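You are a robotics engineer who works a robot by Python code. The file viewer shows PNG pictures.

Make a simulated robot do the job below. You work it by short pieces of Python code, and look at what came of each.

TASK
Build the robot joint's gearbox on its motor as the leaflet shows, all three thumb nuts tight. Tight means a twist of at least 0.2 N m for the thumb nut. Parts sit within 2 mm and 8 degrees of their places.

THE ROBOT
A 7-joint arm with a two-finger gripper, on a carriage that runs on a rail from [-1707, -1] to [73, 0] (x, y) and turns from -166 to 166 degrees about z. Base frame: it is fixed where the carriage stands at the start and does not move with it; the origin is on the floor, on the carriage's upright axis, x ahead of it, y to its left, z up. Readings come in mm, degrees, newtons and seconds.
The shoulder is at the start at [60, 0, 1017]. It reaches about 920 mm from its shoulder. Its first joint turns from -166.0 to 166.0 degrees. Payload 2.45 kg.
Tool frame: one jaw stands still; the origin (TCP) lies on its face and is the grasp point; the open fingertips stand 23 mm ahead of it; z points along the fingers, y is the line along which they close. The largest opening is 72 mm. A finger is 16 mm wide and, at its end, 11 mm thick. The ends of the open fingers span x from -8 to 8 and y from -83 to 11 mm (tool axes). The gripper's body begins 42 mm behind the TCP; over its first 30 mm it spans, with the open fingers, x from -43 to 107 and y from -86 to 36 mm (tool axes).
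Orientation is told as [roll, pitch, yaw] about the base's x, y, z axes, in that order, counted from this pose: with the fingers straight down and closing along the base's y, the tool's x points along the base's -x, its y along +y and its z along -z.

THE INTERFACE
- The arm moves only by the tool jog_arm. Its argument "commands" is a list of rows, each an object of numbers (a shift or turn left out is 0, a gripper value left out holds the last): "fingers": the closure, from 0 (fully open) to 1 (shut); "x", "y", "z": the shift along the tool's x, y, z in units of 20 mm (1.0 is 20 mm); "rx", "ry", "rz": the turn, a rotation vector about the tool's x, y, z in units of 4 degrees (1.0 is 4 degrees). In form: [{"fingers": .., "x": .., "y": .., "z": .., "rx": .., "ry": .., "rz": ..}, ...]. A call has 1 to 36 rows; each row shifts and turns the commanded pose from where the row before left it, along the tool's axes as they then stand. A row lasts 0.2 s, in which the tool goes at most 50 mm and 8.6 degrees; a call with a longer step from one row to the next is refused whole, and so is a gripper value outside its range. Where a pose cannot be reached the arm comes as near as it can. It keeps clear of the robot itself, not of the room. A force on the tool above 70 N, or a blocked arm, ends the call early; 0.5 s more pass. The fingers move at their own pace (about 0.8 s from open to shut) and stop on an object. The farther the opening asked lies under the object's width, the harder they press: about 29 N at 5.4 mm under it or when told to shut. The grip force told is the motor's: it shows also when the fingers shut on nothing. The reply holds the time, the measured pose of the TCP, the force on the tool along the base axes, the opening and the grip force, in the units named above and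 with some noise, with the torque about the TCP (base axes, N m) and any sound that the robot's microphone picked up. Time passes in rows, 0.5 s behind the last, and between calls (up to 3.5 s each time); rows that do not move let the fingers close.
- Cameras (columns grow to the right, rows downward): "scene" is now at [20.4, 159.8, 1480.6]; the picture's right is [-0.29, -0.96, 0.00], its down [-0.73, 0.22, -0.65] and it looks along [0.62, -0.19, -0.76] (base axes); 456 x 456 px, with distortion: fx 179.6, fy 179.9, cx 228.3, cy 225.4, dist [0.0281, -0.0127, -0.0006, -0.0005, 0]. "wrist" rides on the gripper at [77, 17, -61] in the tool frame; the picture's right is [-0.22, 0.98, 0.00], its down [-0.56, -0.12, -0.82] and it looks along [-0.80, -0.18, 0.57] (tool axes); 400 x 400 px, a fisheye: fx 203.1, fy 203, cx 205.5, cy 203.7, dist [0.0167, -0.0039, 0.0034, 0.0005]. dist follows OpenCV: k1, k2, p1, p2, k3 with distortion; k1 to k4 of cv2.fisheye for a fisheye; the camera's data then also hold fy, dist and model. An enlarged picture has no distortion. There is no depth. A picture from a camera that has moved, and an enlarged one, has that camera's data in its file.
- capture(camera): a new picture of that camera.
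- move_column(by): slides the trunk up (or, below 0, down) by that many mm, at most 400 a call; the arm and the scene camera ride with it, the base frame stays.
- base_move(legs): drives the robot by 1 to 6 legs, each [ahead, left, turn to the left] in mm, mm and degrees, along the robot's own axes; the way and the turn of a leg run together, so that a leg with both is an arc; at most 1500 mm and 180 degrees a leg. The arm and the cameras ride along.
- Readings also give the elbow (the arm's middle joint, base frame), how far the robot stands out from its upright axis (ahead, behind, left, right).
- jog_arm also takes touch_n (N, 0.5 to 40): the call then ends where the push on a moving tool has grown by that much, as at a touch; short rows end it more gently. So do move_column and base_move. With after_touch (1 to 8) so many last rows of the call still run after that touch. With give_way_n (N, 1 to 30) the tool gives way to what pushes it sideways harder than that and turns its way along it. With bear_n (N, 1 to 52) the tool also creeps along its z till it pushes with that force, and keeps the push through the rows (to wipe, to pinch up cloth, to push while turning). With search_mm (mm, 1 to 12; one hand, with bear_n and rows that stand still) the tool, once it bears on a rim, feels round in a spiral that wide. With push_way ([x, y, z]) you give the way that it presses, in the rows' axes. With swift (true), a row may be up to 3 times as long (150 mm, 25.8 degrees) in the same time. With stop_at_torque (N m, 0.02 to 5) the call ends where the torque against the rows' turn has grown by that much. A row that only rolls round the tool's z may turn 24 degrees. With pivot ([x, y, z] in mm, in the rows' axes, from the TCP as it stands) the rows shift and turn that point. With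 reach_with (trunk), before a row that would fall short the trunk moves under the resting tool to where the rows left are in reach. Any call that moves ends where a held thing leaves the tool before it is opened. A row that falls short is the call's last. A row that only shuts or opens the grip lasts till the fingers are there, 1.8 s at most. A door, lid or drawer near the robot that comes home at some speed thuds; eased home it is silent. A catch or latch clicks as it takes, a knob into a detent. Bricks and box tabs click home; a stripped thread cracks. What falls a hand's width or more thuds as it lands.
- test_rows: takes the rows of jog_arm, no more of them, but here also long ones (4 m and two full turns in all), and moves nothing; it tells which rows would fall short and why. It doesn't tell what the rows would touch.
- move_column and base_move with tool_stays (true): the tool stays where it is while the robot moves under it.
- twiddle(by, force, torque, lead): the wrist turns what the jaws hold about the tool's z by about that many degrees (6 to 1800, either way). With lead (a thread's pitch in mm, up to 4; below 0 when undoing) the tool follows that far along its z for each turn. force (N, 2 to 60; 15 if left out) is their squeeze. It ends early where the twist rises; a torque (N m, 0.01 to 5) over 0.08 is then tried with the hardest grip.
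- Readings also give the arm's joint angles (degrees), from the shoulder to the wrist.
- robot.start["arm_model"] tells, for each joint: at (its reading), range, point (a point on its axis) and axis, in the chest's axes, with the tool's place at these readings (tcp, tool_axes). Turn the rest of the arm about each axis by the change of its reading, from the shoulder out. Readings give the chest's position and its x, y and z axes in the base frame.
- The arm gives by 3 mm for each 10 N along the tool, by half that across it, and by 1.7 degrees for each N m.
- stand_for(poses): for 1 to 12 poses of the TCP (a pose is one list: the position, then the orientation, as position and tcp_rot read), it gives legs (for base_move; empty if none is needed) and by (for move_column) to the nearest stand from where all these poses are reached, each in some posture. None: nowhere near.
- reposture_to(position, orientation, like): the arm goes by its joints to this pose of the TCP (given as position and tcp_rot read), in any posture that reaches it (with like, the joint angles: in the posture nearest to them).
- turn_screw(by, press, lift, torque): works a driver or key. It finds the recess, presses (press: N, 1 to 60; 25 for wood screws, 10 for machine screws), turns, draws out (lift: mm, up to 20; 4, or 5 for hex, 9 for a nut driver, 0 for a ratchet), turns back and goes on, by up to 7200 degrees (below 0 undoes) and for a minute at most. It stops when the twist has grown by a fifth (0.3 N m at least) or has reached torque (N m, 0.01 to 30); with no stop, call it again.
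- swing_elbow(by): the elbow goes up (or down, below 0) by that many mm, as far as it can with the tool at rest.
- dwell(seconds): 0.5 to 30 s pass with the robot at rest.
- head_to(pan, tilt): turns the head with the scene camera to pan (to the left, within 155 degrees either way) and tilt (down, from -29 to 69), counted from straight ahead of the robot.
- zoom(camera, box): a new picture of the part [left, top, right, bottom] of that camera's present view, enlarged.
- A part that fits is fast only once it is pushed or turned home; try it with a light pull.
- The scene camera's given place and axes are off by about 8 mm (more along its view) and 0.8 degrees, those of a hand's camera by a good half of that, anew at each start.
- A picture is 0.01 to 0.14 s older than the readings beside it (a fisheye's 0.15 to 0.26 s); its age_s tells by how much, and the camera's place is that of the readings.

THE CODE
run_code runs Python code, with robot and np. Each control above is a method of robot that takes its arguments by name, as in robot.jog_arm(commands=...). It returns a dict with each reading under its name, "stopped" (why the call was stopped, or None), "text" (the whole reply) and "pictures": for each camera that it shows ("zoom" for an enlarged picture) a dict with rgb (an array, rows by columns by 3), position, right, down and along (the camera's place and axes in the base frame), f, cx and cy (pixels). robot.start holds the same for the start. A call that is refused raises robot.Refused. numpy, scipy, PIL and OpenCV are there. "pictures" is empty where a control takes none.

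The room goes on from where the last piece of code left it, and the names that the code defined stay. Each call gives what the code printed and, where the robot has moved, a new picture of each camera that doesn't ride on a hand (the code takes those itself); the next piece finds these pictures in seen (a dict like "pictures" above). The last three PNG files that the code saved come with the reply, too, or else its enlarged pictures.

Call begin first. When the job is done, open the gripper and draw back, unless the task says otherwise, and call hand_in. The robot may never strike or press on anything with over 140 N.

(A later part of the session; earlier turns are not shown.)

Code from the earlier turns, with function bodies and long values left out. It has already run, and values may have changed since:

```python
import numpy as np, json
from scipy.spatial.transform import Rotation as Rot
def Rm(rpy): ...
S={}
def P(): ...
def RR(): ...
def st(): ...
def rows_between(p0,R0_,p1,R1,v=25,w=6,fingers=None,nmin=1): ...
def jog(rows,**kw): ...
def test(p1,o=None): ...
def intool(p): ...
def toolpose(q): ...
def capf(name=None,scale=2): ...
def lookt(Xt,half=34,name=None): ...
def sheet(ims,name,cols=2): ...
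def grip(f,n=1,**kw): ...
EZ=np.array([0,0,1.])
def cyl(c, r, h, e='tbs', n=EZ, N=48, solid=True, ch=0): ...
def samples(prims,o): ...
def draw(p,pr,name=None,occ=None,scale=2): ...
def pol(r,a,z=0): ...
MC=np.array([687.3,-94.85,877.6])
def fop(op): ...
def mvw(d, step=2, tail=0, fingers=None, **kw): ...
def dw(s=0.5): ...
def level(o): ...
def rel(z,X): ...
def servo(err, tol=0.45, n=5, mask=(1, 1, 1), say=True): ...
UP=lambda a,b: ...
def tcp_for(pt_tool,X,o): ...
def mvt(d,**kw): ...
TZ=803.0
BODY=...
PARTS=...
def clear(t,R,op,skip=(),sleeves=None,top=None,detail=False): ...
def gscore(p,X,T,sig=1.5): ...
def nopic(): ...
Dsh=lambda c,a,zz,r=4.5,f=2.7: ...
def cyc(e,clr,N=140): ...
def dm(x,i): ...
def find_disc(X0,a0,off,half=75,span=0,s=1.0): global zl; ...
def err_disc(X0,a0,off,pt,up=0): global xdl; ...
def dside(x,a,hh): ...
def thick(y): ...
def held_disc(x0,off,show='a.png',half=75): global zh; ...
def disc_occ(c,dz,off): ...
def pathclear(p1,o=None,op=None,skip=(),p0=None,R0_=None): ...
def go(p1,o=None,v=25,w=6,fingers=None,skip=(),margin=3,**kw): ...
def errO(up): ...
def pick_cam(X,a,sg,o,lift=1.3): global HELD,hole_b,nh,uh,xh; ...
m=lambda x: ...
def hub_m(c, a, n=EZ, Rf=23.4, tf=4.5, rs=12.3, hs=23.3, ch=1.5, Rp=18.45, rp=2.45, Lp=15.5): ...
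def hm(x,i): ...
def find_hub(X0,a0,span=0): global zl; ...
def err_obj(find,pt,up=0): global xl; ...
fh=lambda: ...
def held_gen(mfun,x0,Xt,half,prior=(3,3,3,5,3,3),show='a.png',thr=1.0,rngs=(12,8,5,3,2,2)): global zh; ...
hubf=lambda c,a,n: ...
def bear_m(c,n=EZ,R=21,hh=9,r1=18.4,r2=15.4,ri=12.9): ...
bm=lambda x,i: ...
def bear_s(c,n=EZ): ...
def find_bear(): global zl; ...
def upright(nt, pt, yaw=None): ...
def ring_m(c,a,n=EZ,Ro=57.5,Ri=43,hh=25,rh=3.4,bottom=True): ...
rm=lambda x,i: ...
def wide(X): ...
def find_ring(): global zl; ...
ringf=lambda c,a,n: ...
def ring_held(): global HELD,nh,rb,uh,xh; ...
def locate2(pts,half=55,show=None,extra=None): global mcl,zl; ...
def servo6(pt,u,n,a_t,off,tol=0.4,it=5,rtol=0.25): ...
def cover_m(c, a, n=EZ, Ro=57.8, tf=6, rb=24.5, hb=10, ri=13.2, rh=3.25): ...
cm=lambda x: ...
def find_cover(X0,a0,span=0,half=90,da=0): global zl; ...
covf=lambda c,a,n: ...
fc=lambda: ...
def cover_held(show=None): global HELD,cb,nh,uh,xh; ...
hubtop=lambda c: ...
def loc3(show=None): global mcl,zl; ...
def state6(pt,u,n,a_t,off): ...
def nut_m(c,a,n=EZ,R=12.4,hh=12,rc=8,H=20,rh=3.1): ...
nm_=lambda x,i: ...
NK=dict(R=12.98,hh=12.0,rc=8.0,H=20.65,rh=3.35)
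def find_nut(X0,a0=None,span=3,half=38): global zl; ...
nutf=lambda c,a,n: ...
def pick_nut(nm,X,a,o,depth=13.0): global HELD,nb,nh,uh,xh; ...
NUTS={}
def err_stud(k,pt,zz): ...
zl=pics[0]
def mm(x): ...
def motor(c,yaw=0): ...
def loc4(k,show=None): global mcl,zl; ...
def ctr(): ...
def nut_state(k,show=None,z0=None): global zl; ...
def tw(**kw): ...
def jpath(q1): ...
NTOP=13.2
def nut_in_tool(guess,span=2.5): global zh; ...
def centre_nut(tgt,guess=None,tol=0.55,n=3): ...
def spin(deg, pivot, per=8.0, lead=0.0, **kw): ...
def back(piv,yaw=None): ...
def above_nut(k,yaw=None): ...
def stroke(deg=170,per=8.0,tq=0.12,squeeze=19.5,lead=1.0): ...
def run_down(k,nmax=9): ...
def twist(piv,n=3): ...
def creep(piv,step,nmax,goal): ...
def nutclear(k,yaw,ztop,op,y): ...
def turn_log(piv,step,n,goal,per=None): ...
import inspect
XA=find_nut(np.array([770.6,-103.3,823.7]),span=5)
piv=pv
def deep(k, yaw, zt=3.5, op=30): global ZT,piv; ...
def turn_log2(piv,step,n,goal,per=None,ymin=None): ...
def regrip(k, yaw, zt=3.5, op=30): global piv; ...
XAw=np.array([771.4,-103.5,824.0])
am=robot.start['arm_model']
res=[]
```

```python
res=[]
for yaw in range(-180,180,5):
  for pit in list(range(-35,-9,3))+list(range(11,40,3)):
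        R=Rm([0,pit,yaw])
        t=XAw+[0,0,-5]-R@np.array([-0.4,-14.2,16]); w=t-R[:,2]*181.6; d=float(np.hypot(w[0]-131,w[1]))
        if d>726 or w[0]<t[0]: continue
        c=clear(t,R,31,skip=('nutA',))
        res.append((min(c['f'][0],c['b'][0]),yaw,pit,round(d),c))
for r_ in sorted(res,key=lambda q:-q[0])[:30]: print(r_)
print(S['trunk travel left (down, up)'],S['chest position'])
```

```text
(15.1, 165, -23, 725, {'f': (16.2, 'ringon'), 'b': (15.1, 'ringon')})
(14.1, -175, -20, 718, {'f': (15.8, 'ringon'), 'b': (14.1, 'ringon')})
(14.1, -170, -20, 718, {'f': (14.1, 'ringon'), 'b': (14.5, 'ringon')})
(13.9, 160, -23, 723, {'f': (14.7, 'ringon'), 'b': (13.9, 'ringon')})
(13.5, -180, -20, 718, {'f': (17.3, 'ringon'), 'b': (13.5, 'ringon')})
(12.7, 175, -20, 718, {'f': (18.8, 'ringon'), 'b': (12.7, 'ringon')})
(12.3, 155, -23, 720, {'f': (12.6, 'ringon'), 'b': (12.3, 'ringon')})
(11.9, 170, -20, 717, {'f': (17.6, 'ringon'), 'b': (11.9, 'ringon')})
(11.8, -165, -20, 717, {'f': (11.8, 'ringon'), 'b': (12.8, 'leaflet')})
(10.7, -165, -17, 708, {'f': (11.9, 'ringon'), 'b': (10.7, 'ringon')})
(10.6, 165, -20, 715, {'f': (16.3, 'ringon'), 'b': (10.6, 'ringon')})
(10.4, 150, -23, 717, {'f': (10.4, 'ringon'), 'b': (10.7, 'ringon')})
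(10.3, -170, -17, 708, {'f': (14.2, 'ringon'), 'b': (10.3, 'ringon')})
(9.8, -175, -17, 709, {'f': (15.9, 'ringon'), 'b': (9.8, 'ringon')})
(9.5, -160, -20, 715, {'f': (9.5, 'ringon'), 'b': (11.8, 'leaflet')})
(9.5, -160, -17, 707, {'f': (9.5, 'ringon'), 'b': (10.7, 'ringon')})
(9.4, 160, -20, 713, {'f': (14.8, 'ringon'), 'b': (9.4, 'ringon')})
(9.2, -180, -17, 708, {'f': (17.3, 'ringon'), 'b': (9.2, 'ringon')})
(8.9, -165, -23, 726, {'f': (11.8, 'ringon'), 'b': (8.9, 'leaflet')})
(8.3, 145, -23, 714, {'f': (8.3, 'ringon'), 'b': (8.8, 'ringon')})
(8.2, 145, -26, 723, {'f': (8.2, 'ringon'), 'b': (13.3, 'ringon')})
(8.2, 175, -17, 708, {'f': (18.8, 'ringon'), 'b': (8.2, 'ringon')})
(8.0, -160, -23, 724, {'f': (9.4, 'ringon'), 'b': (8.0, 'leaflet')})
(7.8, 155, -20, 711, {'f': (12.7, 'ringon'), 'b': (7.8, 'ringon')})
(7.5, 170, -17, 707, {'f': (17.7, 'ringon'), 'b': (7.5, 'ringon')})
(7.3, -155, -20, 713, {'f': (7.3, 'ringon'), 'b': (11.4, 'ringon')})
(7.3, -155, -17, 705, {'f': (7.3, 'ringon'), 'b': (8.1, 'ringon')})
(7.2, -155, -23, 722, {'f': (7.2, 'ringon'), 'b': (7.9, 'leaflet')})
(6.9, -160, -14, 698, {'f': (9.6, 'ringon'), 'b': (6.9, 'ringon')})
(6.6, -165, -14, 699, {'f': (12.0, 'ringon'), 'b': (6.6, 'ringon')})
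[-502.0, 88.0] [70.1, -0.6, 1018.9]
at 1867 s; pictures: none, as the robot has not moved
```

```python
oA=[0,-19,-172]
G=XAw+[0,0,-6]
W=[(np.array([765,-112,1015.]),[0,-6,-172]),(np.array([782,-118,930.]),[0,-14,-172]),(tcp_for([-0.4,-14.2,15],G,oA)+[4,0,35],oA),(tcp_for([-0.4,-14.2,15],G,oA),oA)]
p0,R0_=P(),RR()
for p,o in W:
    print(p,o,pathclear(p,o,31,skip=('nutA',),p0=p0,R0_=R0_),clear(p,Rm(o),31)); p0,R0_=p,Rm(o)
```

```text
[ 765. -112. 1015.] [0, -6, -172] (70.4, 'nut1', 'f', np.float64(0.48)) {'f': (73.4, 'stud0'), 'b': (135.1, 'stud0')}
[ 782. -118.  930.] [0, -14, -172] (19.3, 'ringon', 'f', np.float64(1.0)) {'f': (19.3, 'ringon'), 'b': (57.7, 'stud0')}
[ 782.59 -116.83  867.05] [0, -19, -172] (18.5, 'ringon', 'f', np.float64(1.0)) {'f': (18.5, 'ringon'), 'b': (23.8, 'ringon')}
[ 778.59 -116.83  832.05] [0, -19, -172] (12.6, 'ringon', 'b', np.float64(1.0)) {'f': (1.8, 'nutA'), 'b': (12.6, 'ringon')}
at 1867 s; pictures: none, as the robot has not moved
```

```python
go([700,-100,1040],[0,0,-110]); go(W[0][0],W[0][1]); print(st(),S['joint angles'],S['elbow'],S['chest position'])
rows=[];p0,R0_=P(),RR()
for p,o in W[1:]:
    rows+=rows_between(p0,R0_,p,Rm(o),v=12,w=4); p0,R0_=p,Rm(o)
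print(len(rows),robot.test_rows(commands=rows)['text'])
capf('w.png')
```

```text
t=1873.5 p=[763.7, -112.8, 1015.6] r=[0.1, -6.0, -172.1] F=[-1.0, 0.2, 0.5] T=[-0.01, -0.01, -0.04] op=31.5 gf=0.0 stop=None [-8.3, 57.2, -46.5, 54.3, 1.9, 103.7, 111.7] [487.8, 21.1, 1214.3] [70.1, -0.6, 1018.9]
17 every row is in reach
at 1873 s; pictures: scene, w.png
```

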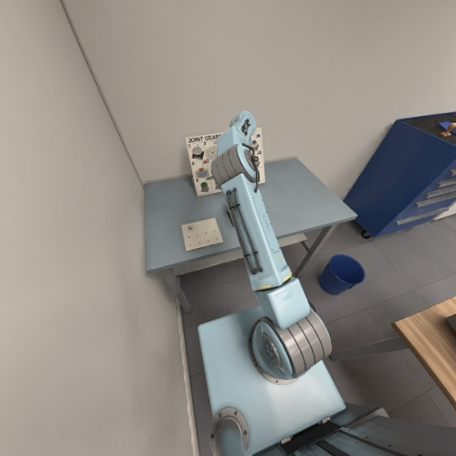

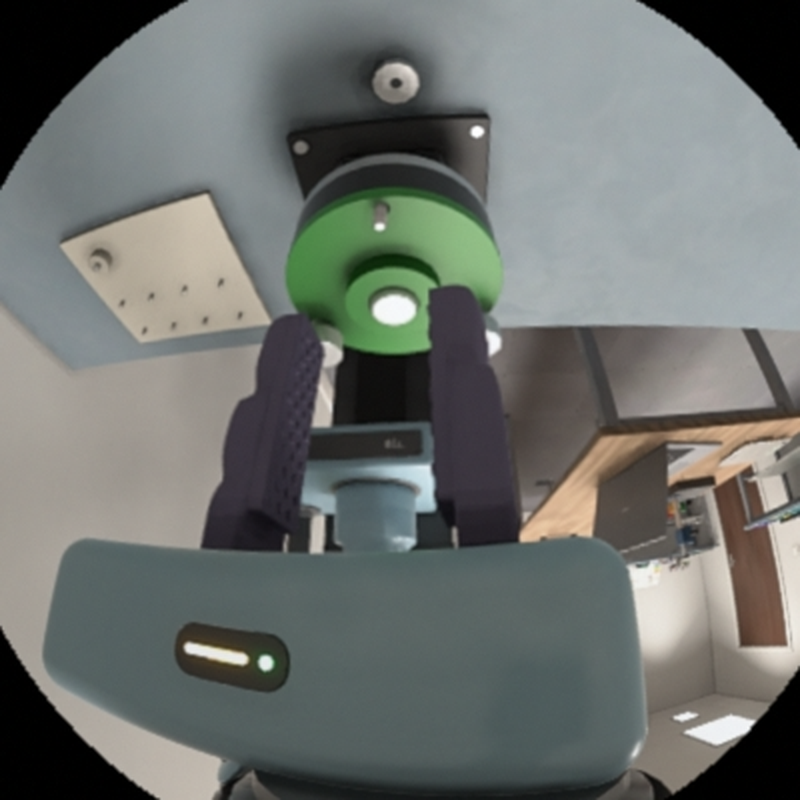

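```python
go(W[1][0],W[1][1],v=12,w=3,touch_n=6); print(st(),S['joint angles'],S['elbow'])
go(W[2][0],W[2][1],v=8,w=2,touch_n=4); level(oA); dw(); print(st(),S['joint angles'],S['elbow'],S['chest position'])
xa=find_nut(XAw,XA[3]); print(xa, rel(zl,xa[:3]))
sheet([draw(zl,nut_m(xa[:3],xa[3],**NK),scale=1.5)],'a.png')
capf('w.png')
```

```text
t=1877.9 p=[784.0, -116.6, 930.3] r=[-0.2, -14.2, -172.0] F=[0.3, -0.9, -0.2] T=[0.03, -0.02, -0.04] op=31.5 gf=0.0 stop=None [-3.7, 69.5, -44.4, 41.1, -2.2, 112.2, 111.8] [518.5, -1.1, 1132.4]
t=1882.0 p=[781.7, -116.8, 867.0] r=[0.0, -18.9, -171.9] F=[-0.7, 0.5, -0.6] T=[0.0, -0.02, -0.01] op=31.5 gf=0.1 stop=None [-2.2, 76.7, -43.7, 36.1, -3.5, 114.3, 112.6] [530.8, -10.3, 1085.5] [70.1, -0.6, 1018.9]
[ 773.18 -103.56  823.6    18.87] [  8.41 -14.35  42.52]
at 1882 s; pictures: scene, a.png, w.png
```

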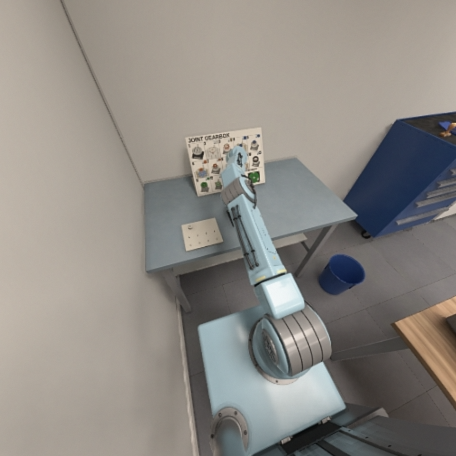

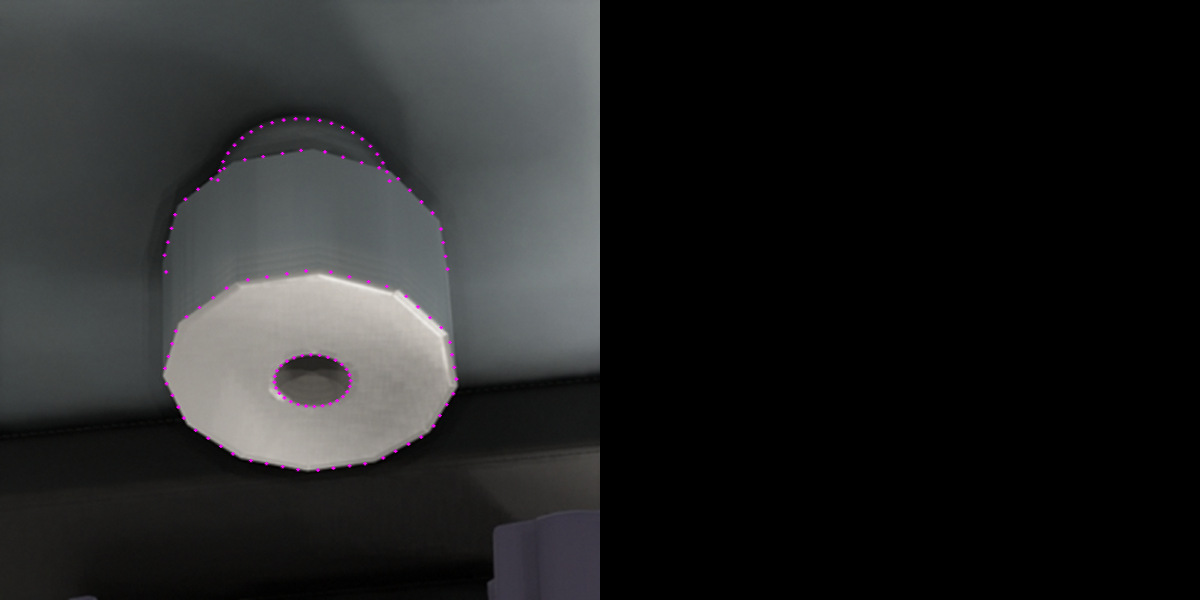

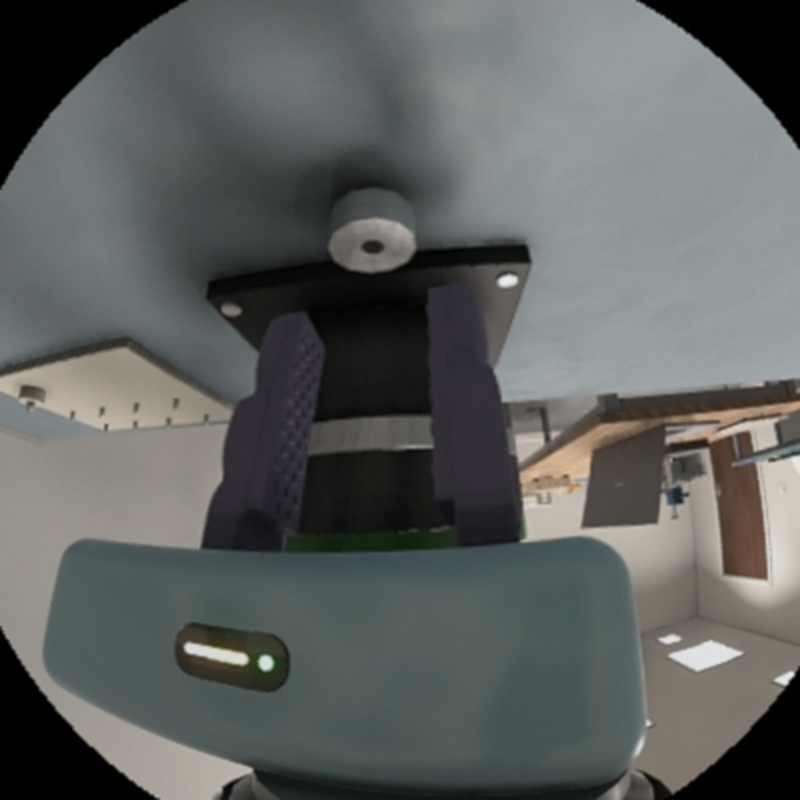

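```python
Xa=xa[:3].copy(); fn=lambda:find_nut(Xa,xa[3])
ptg=np.array([-0.4,-14.2,15])
e=err_obj(fn,ptg,up=-6+16)(); r=mvw(e,step=3,touch_n=3); dw(); print(r['stopped'],st())
servo(err_obj(fn,ptg,up=-6+16),tol=0.7,n=2)
r=mvw([0,0,-16],step=1.5,touch_n=3); dw(); print(r['stopped'],st())
if not r['stopped']:
    servo(err_obj(fn,[-0.4,-12.8,15],up=-6),tol=0.6,n=2); ct=rel(zl,xl[:3]); print(ct,xl,st())
    sheet([draw(zl,nut_m(xl[:3],xl[3],**NK),scale=1.5)],'a.png')
capf('w.png')
```

```text
None t=1884.2 p=[781.2, -116.3, 847.6] r=[0.0, -18.9, -171.9] F=[-0.1, 1.4, -1.0] T=[0.03, -0.03, -0.01] op=31.5 gf=0.0 stop=None
  err [-0.78 -0.13  0.64]
  err [ 0.64  0.79 -0.32]
  err [-0.4  -0.72 -0.02]
None t=1889.7 p=[781.1, -117.6, 832.2] r=[0.0, -18.9, -171.9] F=[-0.4, 0.2, -0.8] T=[0.0, 0.0, -0.01] op=31.5 gf=0.1 stop=None
  err [-0.65  1.07 -0.05]
  err [-0.06 -0.14 -0.13]
[ -2.38 -12.67   9.47] [ 772.37 -103.27  823.91   18.66] t=1890.7 p=[779.9, -115.9, 831.5] r=[0.0, -18.9, -171.9] F=[1.1, -0.8, -0.2] T=[0.03, 0.0, 0.0] op=31.5 gf=0.0 stop=None
at 1891 s; pictures: scene, a.png, w.png
```

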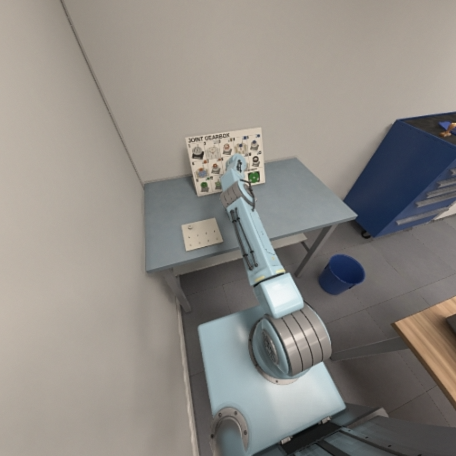

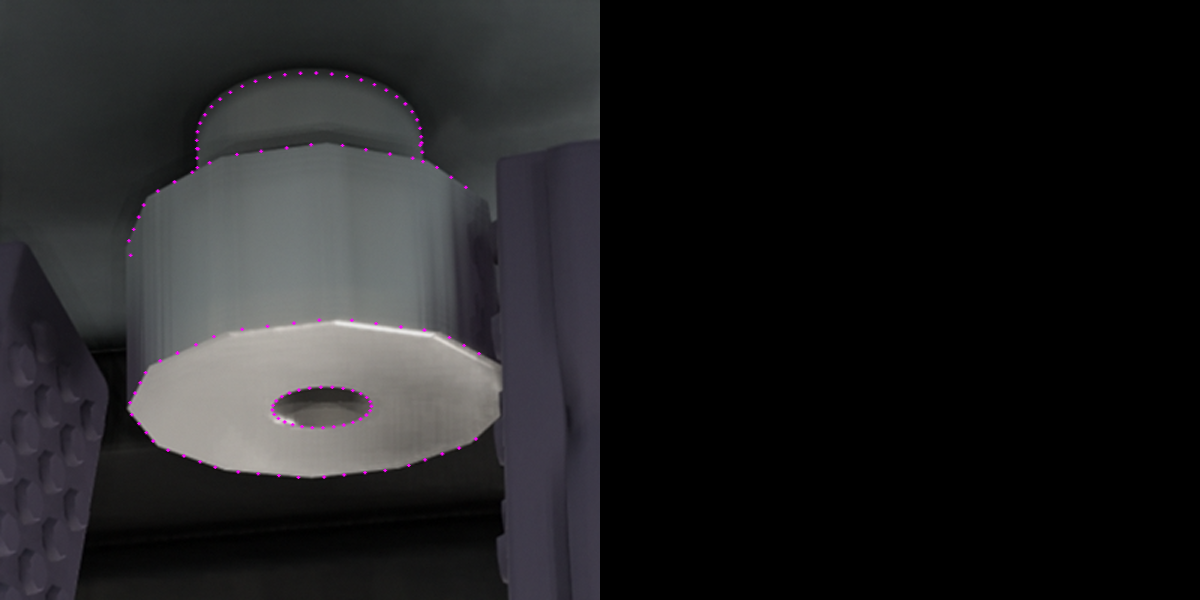

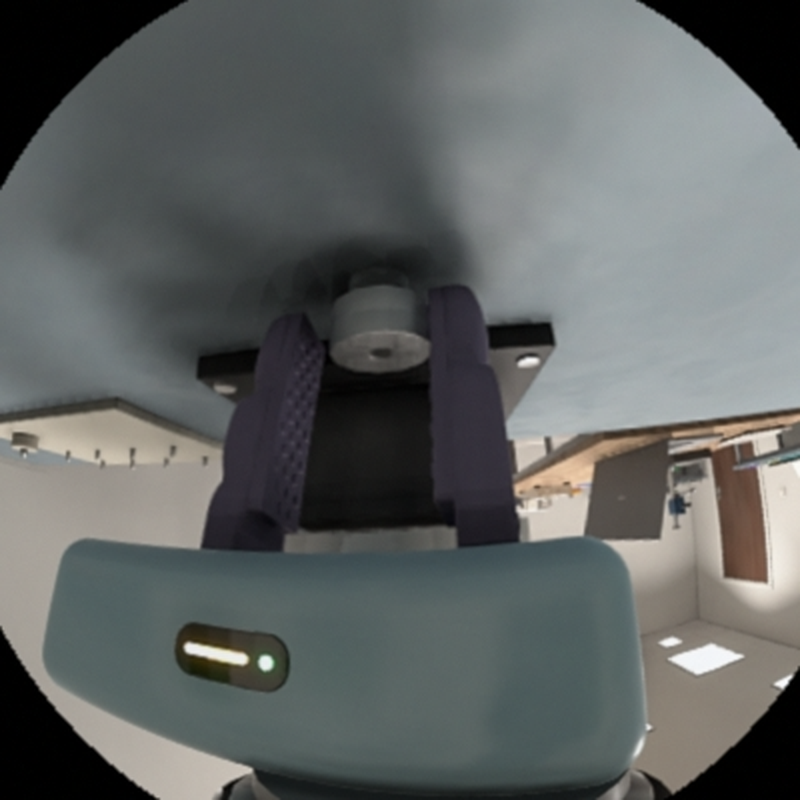

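```python
upt=RR().T@EZ; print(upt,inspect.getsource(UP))
grip(1,2); print(st()); r=mvw([2,0,25],step=4,touch_n=6); dw(); print(r['stopped'],st()); PARTS.pop('nutA')
from scipy.optimize import least_squares
ab=least_squares(lambda v:np.array(UP(v[0],v[1]))/np.linalg.norm(UP(v[0],v[1]))-upt,[0,0]).x; print(ab)
zh=intool(lookt([0,-12,17],42))
a0=max(np.arange(0,30,1.5),key=lambda a:gscore(zh,*samples(nutf([ct[0],-11.4,ct[2]],a,upt)[:1],zh['position'])[:2],1.2))
xh,uh,nh=held_gen(nutf,np.r_[ct[0],-11.4,ct[2],a0,ab],[0,-12,17],42,prior=(3,3,3,5,2,2),thr=0.8)
HELD=[cyl(xh[:3],13,12,'',n=nh),cyl(xh[:3],8,20.7,'',n=nh)]; nb=xh[:3]-nh*NK['H']; print(xh,nh,nb)
```

```text
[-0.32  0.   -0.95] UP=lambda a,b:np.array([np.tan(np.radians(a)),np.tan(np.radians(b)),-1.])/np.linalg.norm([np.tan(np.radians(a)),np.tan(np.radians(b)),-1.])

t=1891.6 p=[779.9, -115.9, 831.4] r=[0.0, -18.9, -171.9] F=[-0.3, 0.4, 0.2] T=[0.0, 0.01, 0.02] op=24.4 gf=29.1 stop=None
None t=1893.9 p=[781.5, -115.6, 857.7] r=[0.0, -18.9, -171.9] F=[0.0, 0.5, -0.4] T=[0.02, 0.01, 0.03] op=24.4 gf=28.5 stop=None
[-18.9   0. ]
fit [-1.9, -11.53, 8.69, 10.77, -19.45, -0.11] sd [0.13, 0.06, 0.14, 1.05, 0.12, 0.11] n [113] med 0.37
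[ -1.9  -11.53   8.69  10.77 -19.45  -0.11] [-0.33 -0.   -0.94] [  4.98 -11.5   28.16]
at 1894 s; pictures: scene, a.png
```

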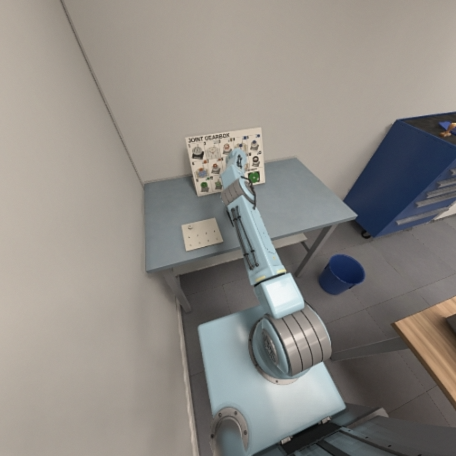

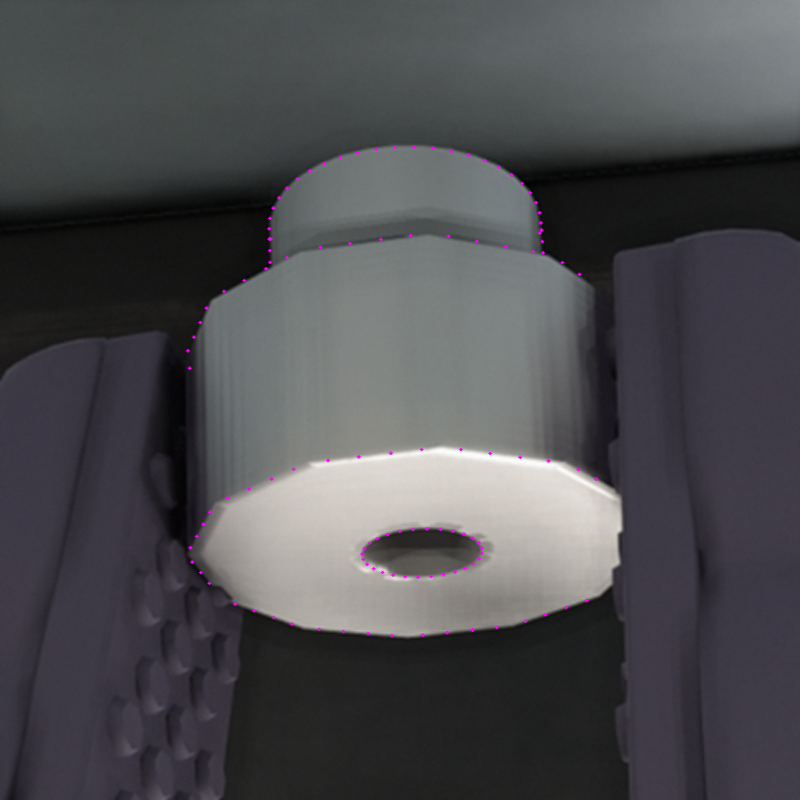

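```python
go([786,-116,930],[0,-15,-172],v=12,w=3); go([772,-112,1000],[0,-12,-172],v=15,w=3); print(st(),S['joint angles'])
k=0; o=[0,-19.3,-150]
print(Rm(o)@nh)
for yw in (-150,-172,170):
    oo=[0,-19.3,yw]; print(yw,clear(tcp_for(nb,MC+pol(51.5,0,37),oo),Rm(oo),31,skip=('stud0',)))
print(test(tcp_for(nb,MC+pol(51.5,0,80),o),o))
go(tcp_for(nb,MC+pol(51.5,0,80),o),o); go(tcp_for(nb,MC+pol(51.5,0,60),o),o); level(o); dw()
xh,uh,nh=held_gen(nutf,xh,[0,-12,17],42,prior=(3,3,3,5,2,2),thr=0.8,show=None); nb=xh[:3]-nh*NK['H']; print(xh,nb,RR()@nh)
servo(err_stud(k,nb,56),tol=0.5,n=3); print(st(),S['joint angles'])
x=loc4(k,show='a.png'); print(x)
```

```text
t=1898.1 p=[772.0, -111.9, 1000.2] r=[-0.1, -12.1, -171.9] F=[-1.1, 0.4, -0.5] T=[0.01, -0.01, -0.01] op=24.4 gf=28.9 stop=None [-4.9, 62.8, -44.6, 43.3, -6.3, 116.2, 109.1]
[-0.  0.  1.]
-150 {'f': (10.1, 'boss'), 'b': (64.8, 'nut1')}
-172 {'f': (10.4, 'ringon'), 'b': (71.2, 'boss')}
170 {'f': (10.4, 'ringon'), 'b': (71.1, 'boss')}
every row is in reach
fit [-2.22, -11.65, 9.01, 11.31, -19.48, -0.17] sd [0.11, 0.05, 0.12, 0.96, 0.12, 0.14] n [113] med 0.28
[ -2.22 -11.65   9.01  11.31 -19.48  -0.17] [  4.67 -11.59  28.48] [-0.01  0.01  1.  ]
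  err [ 3.89  1.72 -3.06]
  err [ 0.23 -0.37 -0.16]
t=1905.8 p=[750.5, -102.8, 964.0] r=[0.4, -19.3, -150.0] F=[0.8, 0.8, -0.5] T=[-0.02, 0.03, -0.01] op=24.4 gf=29.4 stop=None [-10.1, 61.6, -42.3, 54.3, -11.3, 105.1, 95.0]
fit [688.31, -94.81, 878.83] sd [0.12, 0.04, 0.12] n [154, 75] med 0.24
[688.31 -94.81 878.83   0.  ]
at 1906 s; pictures: scene, a.png
```

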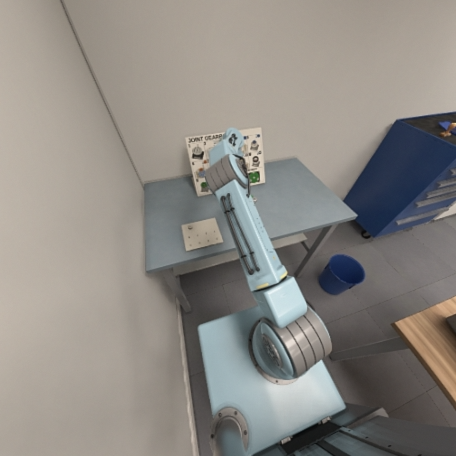

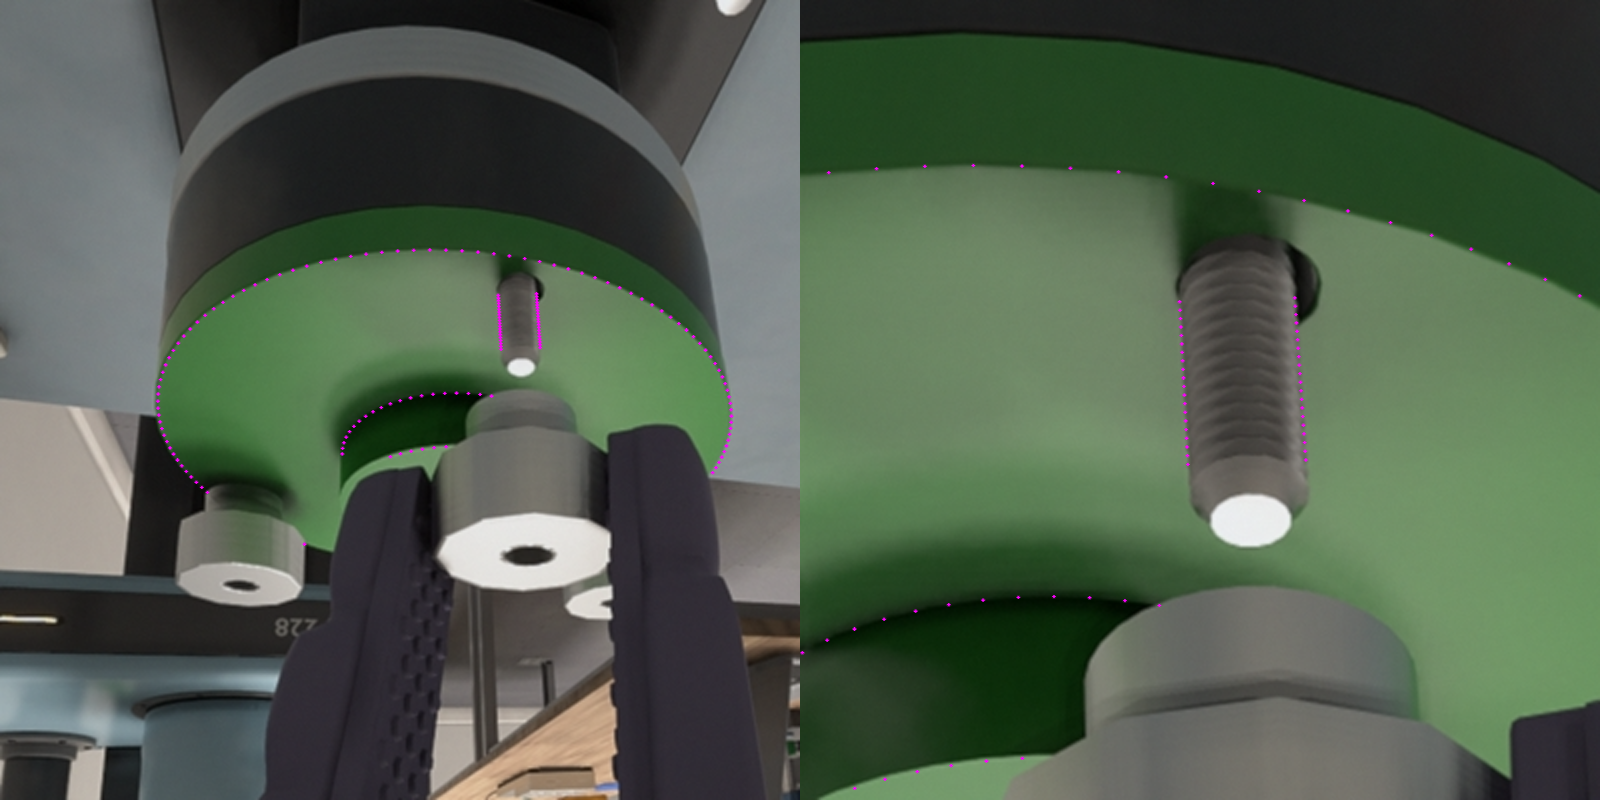

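```python
servo(err_stud(k,nb,48.5),tol=0.45,n=3); print(st())
r=mvw([0,0,-18],step=1,touch_n=3); dw(); print(r['stopped'],st())
x=loc4(k,show='a.png'); t,R=toolpose(zl); print('nut bottom rel stud',t+R@nb-(x[:3]+pol(51.5,120*k,0)))
```

```text
err [ 0.24 -0.37 -7.65]
  err [ 0.36 -0.   -0.05]
t=1907.0 p=[750.3, -102.0, 956.1] r=[0.4, -19.3, -150.0] F=[-0.2, 0.7, -0.1] T=[-0.01, -0.03, -0.01] op=24.4 gf=28.8 stop=None
stopped in row 13: the force on the tool changed by as much as was asked; the commanded pose now lies on the row's line, as far along as the tool got t=1910.6 p=[751.2, -102.3, 944.0] r=[0.2, -19.3, -150.0] F=[-0.1, 1.1, 0.3] T=[0.02, 0.0, -0.03] op=24.1 gf=29.0 stop=None
fit [688.85, -93.92, 878.4] sd [0.15, 0.08, 0.12] n [101, 15] med 0.46
nut bottom rel stud [-0.43 -0.4  37.22]
at 1911 s; pictures: scene, a.png
```

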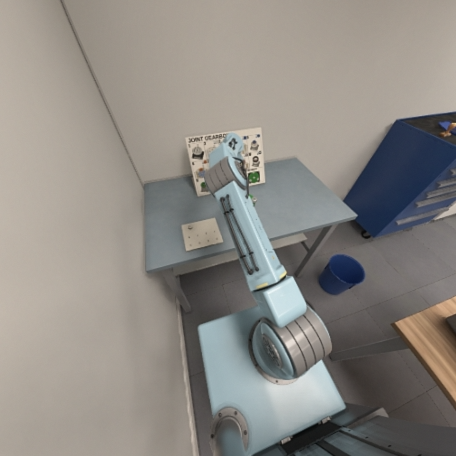

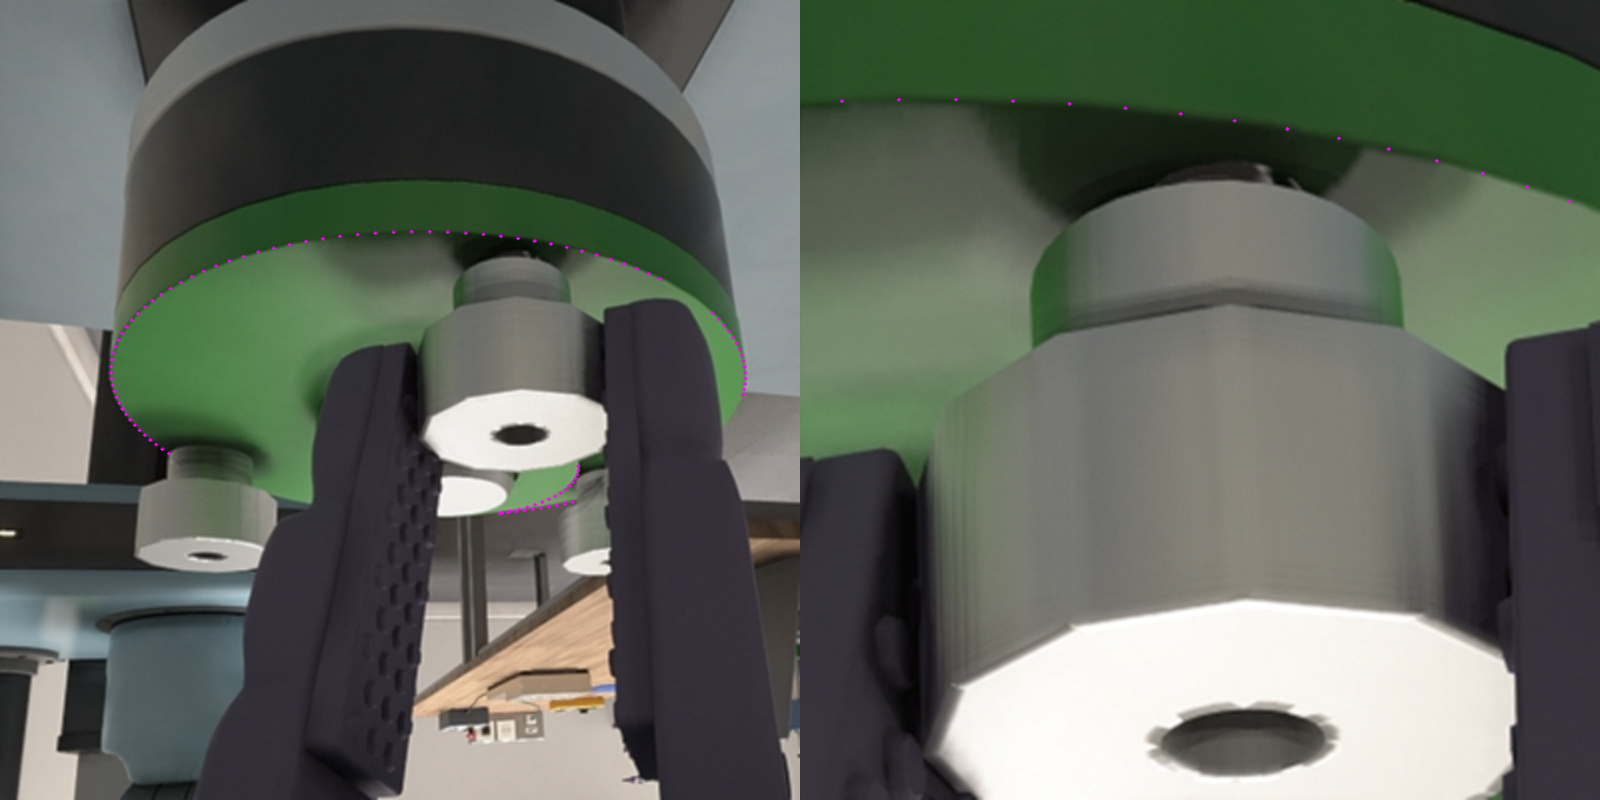

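```python
ax=RR().T@np.array([0,0,-1.]); rows=[dict(rx=float(ax[0]*2.5/4),ry=float(ax[1]*2.5/4),rz=float(ax[2]*2.5/4))]*20
print(robot.test_rows(commands=rows)['text'])
r=jog(rows,pivot=[float(v) for v in (xh[:3]-6*nh)],stop_at_torque=0.15); dw(); print(r['stopped'],st(),S['joint angles'])
grip(fop(32),2); mvt([0,3,0],step=3); r=mvw([0,0,45],step=4,touch_n=4); dw(); HELD=[]; print(r['stopped'],st())
NUTS[0]=57.8; x,c=nut_state(0,show='a.png')
```

```text
every row is in reach
None t=1915.5 p=[740.0, -107.5, 942.9] r=[0.3, -19.5, 160.1] F=[-4.6, 2.1, -2.0] T=[-0.04, 0.09, 0.11] op=23.1 gf=29.1 stop=None [-7.2, 65.5, -49.3, 53.8, 1.4, 117.6, 128.9]
None t=1920.5 p=[740.1, -108.5, 988.4] r=[0.2, -19.4, 160.0] F=[0.5, 0.2, -0.2] T=[-0.02, -0.01, 0.0] op=32.2 gf=0.0 stop=None
nut 0 top 57.99 on axis 57.9 off [-0.2  -0.45] angle 0.9 in tool [ 13.51 -13.97  51.17]
at 1921 s; pictures: scene, a.png
```

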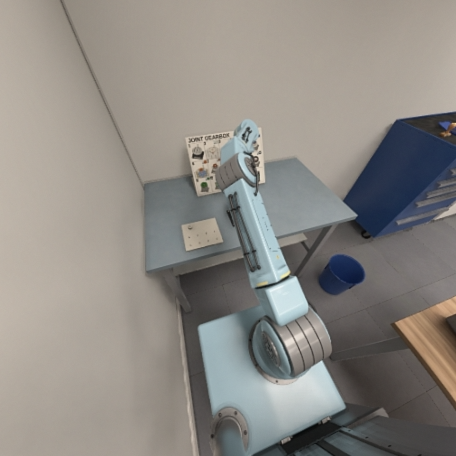

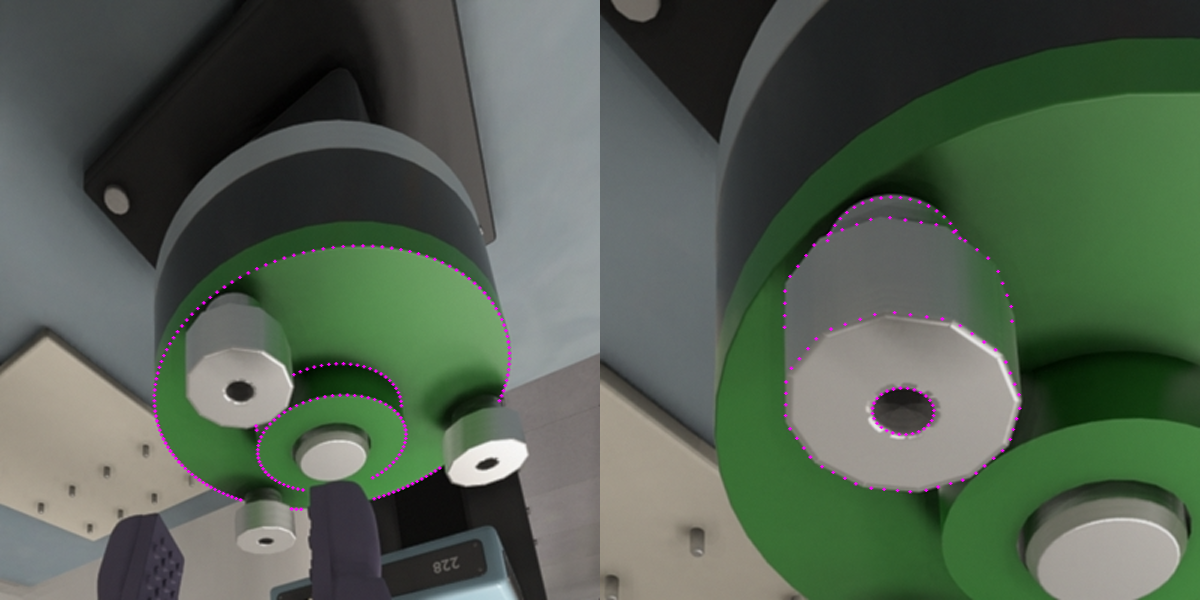

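```python
go([725,-100,1030],[0,-5,-150]); 
for yw in (-80,-10,50,95): go([720,-96,1035],[0,0,yw])
print(st(),S['joint angles'])
above_nut(0); print(st(),S['joint angles'])
s,turned,piv=stroke(); back(piv); x,c=nut_state(0,show='a.png',z0=57.3)
```

```text
t=1935.4 p=[721.5, -96.2, 1035.4] r=[0.4, 0.1, 94.9] F=[0.3, -0.3, -0.3] T=[0.01, 0.0, -0.03] op=32.2 gf=0.1 stop=None [19.9, 40.5, 19.2, 73.9, -36.5, 80.7, -117.8]
t=1944.9 p=[723.2, -96.9, 949.0] r=[-0.1, -0.3, 94.5] F=[0.3, -0.7, -0.2] T=[0.02, 0.01, 0.01] op=32.2 gf=0.0 stop=None [20.2, 45.8, 18.9, 79.6, -34.1, 67.1, -111.0]
 in tool [ -0.22 -12.36  13.02] turned 170.2 Tz -0.05 0.09 0.03 F [-0.4, -4.0, -0.2] op 24.8 stop None [-4, 50, -23, 72, 0, 72, 34] []
nut 0 top 57.37 on axis 56.97 off [-0.43 -0.29] angle 10.2 in tool [  0.54 -15.11  13.83]
at 1964 s; pictures: scene, a.png
```

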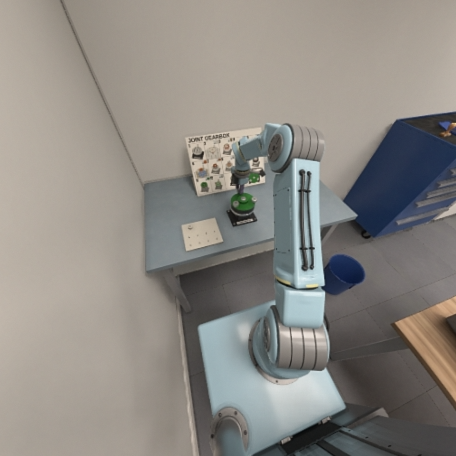

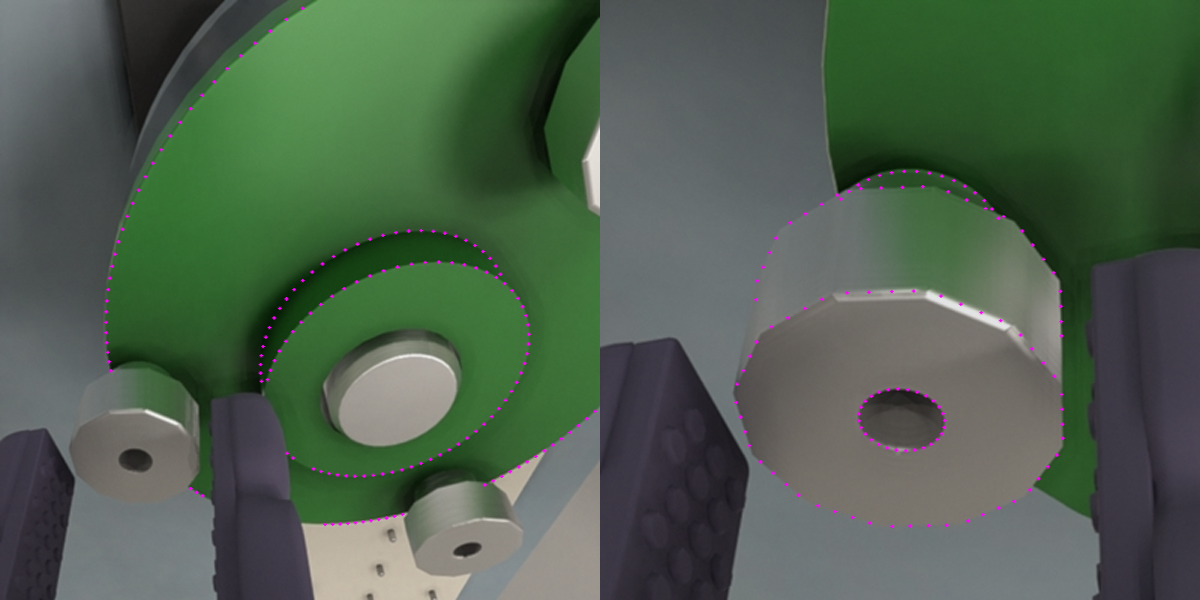

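```python
for j in range(3):
    pv=run_down(0,nmax=10)
    if pv is None or NUTS[0]<53.9: break
    back(pv); nut_state(0,z0=NUTS[0]-0.3)
print(pv,st()); nopic()
```

```text
in tool [ -0.6  -12.34  12.89] turned 170.1 Tz 0.01 0.02 -0.01 F [-1.1, 0.8, 1.0] op 25.1 stop None [-3, 50, -22, 72, -1, 73, 34] []
nut 0 top 56.79 on axis 56.44 off [-0.41 -0.26] angle 20.9 in tool [ -0.19 -15.14  13.78]
 in tool [ -0.7  -11.96  13.45] turned 169.7 Tz -0.03 0.09 0.06 F [-0.4, -4.1, 0.4] op 23.2 stop None [-3, 50, -22, 72, -1, 72, 34] []
nut 0 top 56.49 on axis 56.03 off [-0.48 -0.36] angle 7.8 in tool [ -0.04 -15.13  13.54]
 in tool [ -0.63 -12.09  12.66] turned 170.2 Tz -0.02 0.02 0.01 F [-3.7, -0.5, -0.1] op 23.5 stop None [-3, 50, -22, 72, -1, 73, 35] []
nut 0 top 55.82 on axis 55.5 off [-0.37 -0.24] angle 9.1 in tool [ -0.51 -14.22  14.09]
 in tool [ -0.14 -12.38  12.79] turned 170.2 Tz -0.03 0.02 -0.04 F [-3.6, 0.0, -0.3] op 23.7 stop None [-3, 50, -22, 72, -1, 72, 34] []
nut 0 top 55.45 on axis 54.98 off [-0.46 -0.38] angle 9.1 in tool [ -0.1  -15.14  13.67]
 in tool [ -0.13 -12.28  12.4 ] turned 169.8 Tz -0.01 -0.01 0.01 F [-5.3, 0.8, 0.7] op 23.5 stop None [-3, 50, -22, 72, -1, 72, 34] []
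nut 0 top 54.83 on axis 54.5 off [-0.36 -0.25] angle 8.8 in tool [ -0.03 -15.    13.58]
 in tool [ -0.09 -12.19  12.47] turned 169.8 Tz 0.01 -0.02 -0.03 F [-3.9, 2.1, -0.5] op 23.6 stop None [-3, 50, -21, 72, -1, 71, 34] []
nut 0 top 54.61 on axis 54.15 off [-0.47 -0.36] angle 9.2 in tool [ -0.28 -15.68  12.91]
 in tool [ -0.49 -12.17  12.94] turned 165.9 Tz -0.02 0.0 0.04 F [-0.3, 0.5, -0.7] op 23.8 stop stopped in row 34: the torque grew by the amount asked; the commanded  [-2, 50, -20, 72, -2, 71, 31] []
nut 0 top 53.97 on axis 53.58 off [-0.42 -0.32] angle 20.3 in tool [ -1.02 -14.33  12.3 ]
 in tool [ -0.26 -12.37  13.07] turned 1.7 Tz 0.01 0.01 -0.04 F [0.8, -1.9, 0.0] op 24.9 stop stopped in row 3: the torque grew by the amount asked; the commanded p [20, 47, 20, 79, -36, 67, -109] []
[np.float64(-0.26301801688675863), np.float64(-12.367032396740868), 0] t=2131.4 p=[727.6, -95.9, 945.8] r=[0.0, 0.0, 93.4] F=[0.8, -1.9, 0.0] T=[0.0, -0.01, -0.04] op=24.9 gf=28.2 stop=None
at 2131 s; pictures: scene, a.png
```

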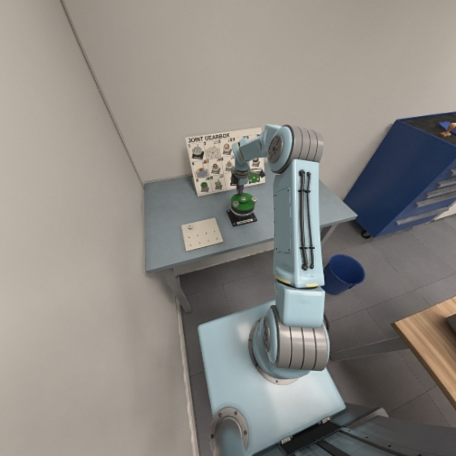

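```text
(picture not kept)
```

```python
piv=pv; x=nut_in_tool([piv[0],piv[1],NTOP]); a=x[3]%30; y=S['tcp_rot'][2]; print(a,y)
# in-hand angle of 6 (mod 15) is on flats; corners lie 22.5 degrees off
cands=[y-((6-a)%15+15*j) for j in range(3)]; yw=min(cands,key=lambda c:abs(c-(y-22.5))); print(cands,yw)
grip(fop(32),2); mvt([0,3.2,0],step=3.5); spin(y-yw,[piv[0],piv[1]-3.2,0]); dw(); level([0,0,yw])
x=centre_nut(np.array([-0.4,-11.9,NTOP]),guess=[-0.4,-15,NTOP]); grip(1,2); dw(); ZT=NTOP; x=nut_in_tool([x[0],-11.5,NTOP],span=1.5); piv=[x[0],x[1],0]; print(x,st())
o_=turn_log2(piv,8,18,0.2,per=4,ymin=-76); print(st()); nopic()
```

```text
15.097019438694188 93.4
[np.float64(87.4970194386942), np.float64(72.4970194386942), np.float64(57.497019438694196)] 72.4970194386942
[ -0.36 -11.08  12.88   6.94] t=2139.4 p=[728.4, -90.3, 944.5] r=[-0.1, 0.0, 72.7] F=[1.6, -0.7, 0.6] T=[0.0, -0.02, 0.01] op=23.2 gf=28.5 stop=None
  yaw 64.6 T end 0.138 rest 0.054 F [ 4.3  0.2 -0.2] op 23.2 gf 28.8 angle 7.0 slip 0.0 []
  yaw 56.9 T end 0.139 rest 0.093 F [ 4.6 -0.5  0.2] op 23.2 gf 28.9 angle 7.0 slip 0.1 []
  yaw 49.0 T end 0.17 rest 0.067 F [ 5.  -1.4 -0.1] op 23.2 gf 29.1 angle 8.1 slip 1.1 []
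  yaw 40.9 T end 0.205 rest 0.115 F [ 5.4  0.2 -0.2] op 23.2 gf 29.0 angle 8.4 slip 1.4 []
  yaw 32.8 T end 0.225 rest 0.118 F [ 4.  -0.8 -0.3] op 23.2 gf 28.5 angle 8.8 slip 1.9 []
  yaw 24.6 T end 0.261 rest 0.167 F [ 3.9 -1.1 -0.1] op 23.2 gf 29.0 angle 9.0 slip 2.1 []
  yaw 16.7 T end 0.27 rest 0.125 F [ 4.4 -0.4  0.2] op 23.2 gf 29.6 angle 9.2 slip 2.3 []
  yaw 8.8 T end 0.319 rest 0.176 F [ 4.2 -1.   0.2] op 23.2 gf 29.2 angle 9.3 slip 2.3 []
  yaw 0.9 T end 0.323 rest 0.172 F [ 4.4 -1.2  0.3] op 23.2 gf 29.2 angle 9.6 slip 2.7 []
  yaw -7.1 T end 0.332 rest 0.154 F [ 4.  -1.1  0.2] op 23.2 gf 29.0 angle 10.3 slip 3.3 []
  yaw -15.0 T end 0.346 rest 0.165 F [ 5.6 -2.   0.4] op 23.2 gf 28.7 angle 10.4 slip 3.5 []
  yaw -23.1 T end 0.407 rest 0.196 F [ 4.8 -1.   0. ] op 23.2 gf 28.8 angle 12.2 slip 5.2 []
  yaw -31.3 T end 0.31 rest 0.167 F [2.1 2.1 0.4] op 24.4 gf 29.0 angle 19.5 slip 12.5 []
t=2162.5 p=[744.3, -84.5, 945.4] r=[0.5, 0.0, -31.3] F=[2.2, 2.5, 0.3] T=[0.0, -0.02, 0.13] op=24.4 gf=29.0 stop=None
at 2162 s; pictures: scene, a.png
```

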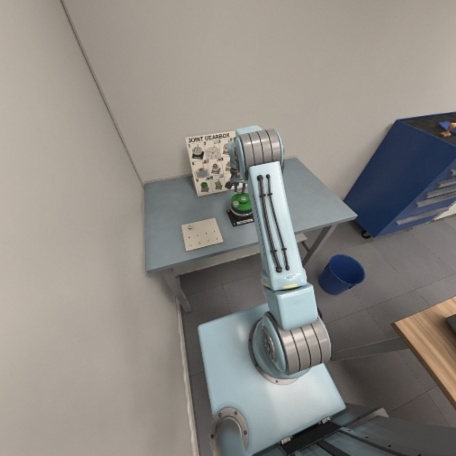

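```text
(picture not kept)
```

```python
back(piv,27.2); deep(0,27.2)
o_=turn_log2(piv,4,15,0.35,ymin=-46); print(st()); nopic()
```

```text
before [ -0.33 -11.65   3.84  21.08] after [ -0.3  -11.17   3.81  21.23] t=2174.8 p=[734.3, -85.0, 936.7] r=[0.2, -0.1, 27.2] F=[1.2, -1.3, 0.1] T=[-0.02, -0.07, -0.03] op=23.5 gf=29.5 stop=None
  yaw 23.4 T end 0.36 rest 0.164 F [ 1.8 -2.7 -0.2] op 23.5 gf 29.1 angle 24.2 slip 0.0 []
  yaw 19.7 T end 0.372 rest 0.169 F [ 1.9 -2.   0. ] op 23.5 gf 29.4 angle 24.8 slip 0.6 []
  yaw 15.3 T end 0.389 rest 0.207 F [ 2.7 -0.3  0.2] op 23.5 gf 28.6 angle 25.1 slip 0.9 []
  yaw 11.4 T end 0.438 rest 0.24 F [ 3.9 -0.7 -0.1] op 23.5 gf 28.7 angle 25.1 slip 1.0 []
  yaw 7.4 T end 0.403 rest 0.155 F [ 2.7 -0.1  0. ] op 23.5 gf 28.8 angle 25.2 slip 1.0 []
  yaw 3.5 T end 0.446 rest 0.222 F [2.9 0.1 0. ] op 23.5 gf 28.4 angle 25.1 slip 0.9 []
  yaw -0.2 T end 0.428 rest 0.187 F [ 4.3 -1.2  0.1] op 23.5 gf 28.5 angle 25.1 slip 0.9 []
  yaw -4.7 T end 0.399 rest 0.171 F [ 0.8  0.3 -0. ] op 23.6 gf 28.8 angle 27.7 slip 3.5 []
  yaw -8.9 T end 0.377 rest 0.163 F [ 0.7  0.5 -0.2] op 24.1 gf 29.4 angle 1.0 slip 6.9 []
  yaw -12.4 T end 0.333 rest 0.178 F [-0.6  0.7 -0. ] op 24.4 gf 29.1 angle 4.1 slip 9.9 []
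t=2189.7 p=[742.1, -82.6, 936.8] r=[0.0, -0.1, -12.4] F=[-0.5, 0.3, 0.0] T=[-0.02, -0.02, 0.14] op=24.4 gf=29.1 stop=None
at 2190 s; pictures: scene, a.png
```

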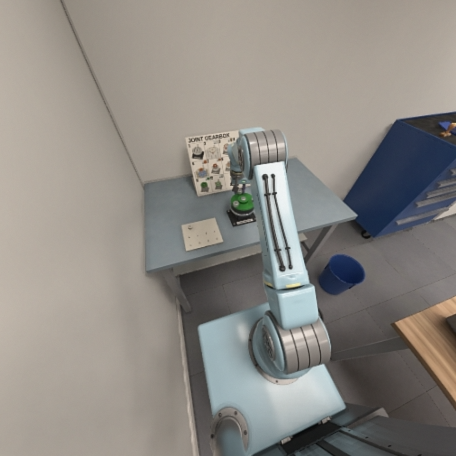

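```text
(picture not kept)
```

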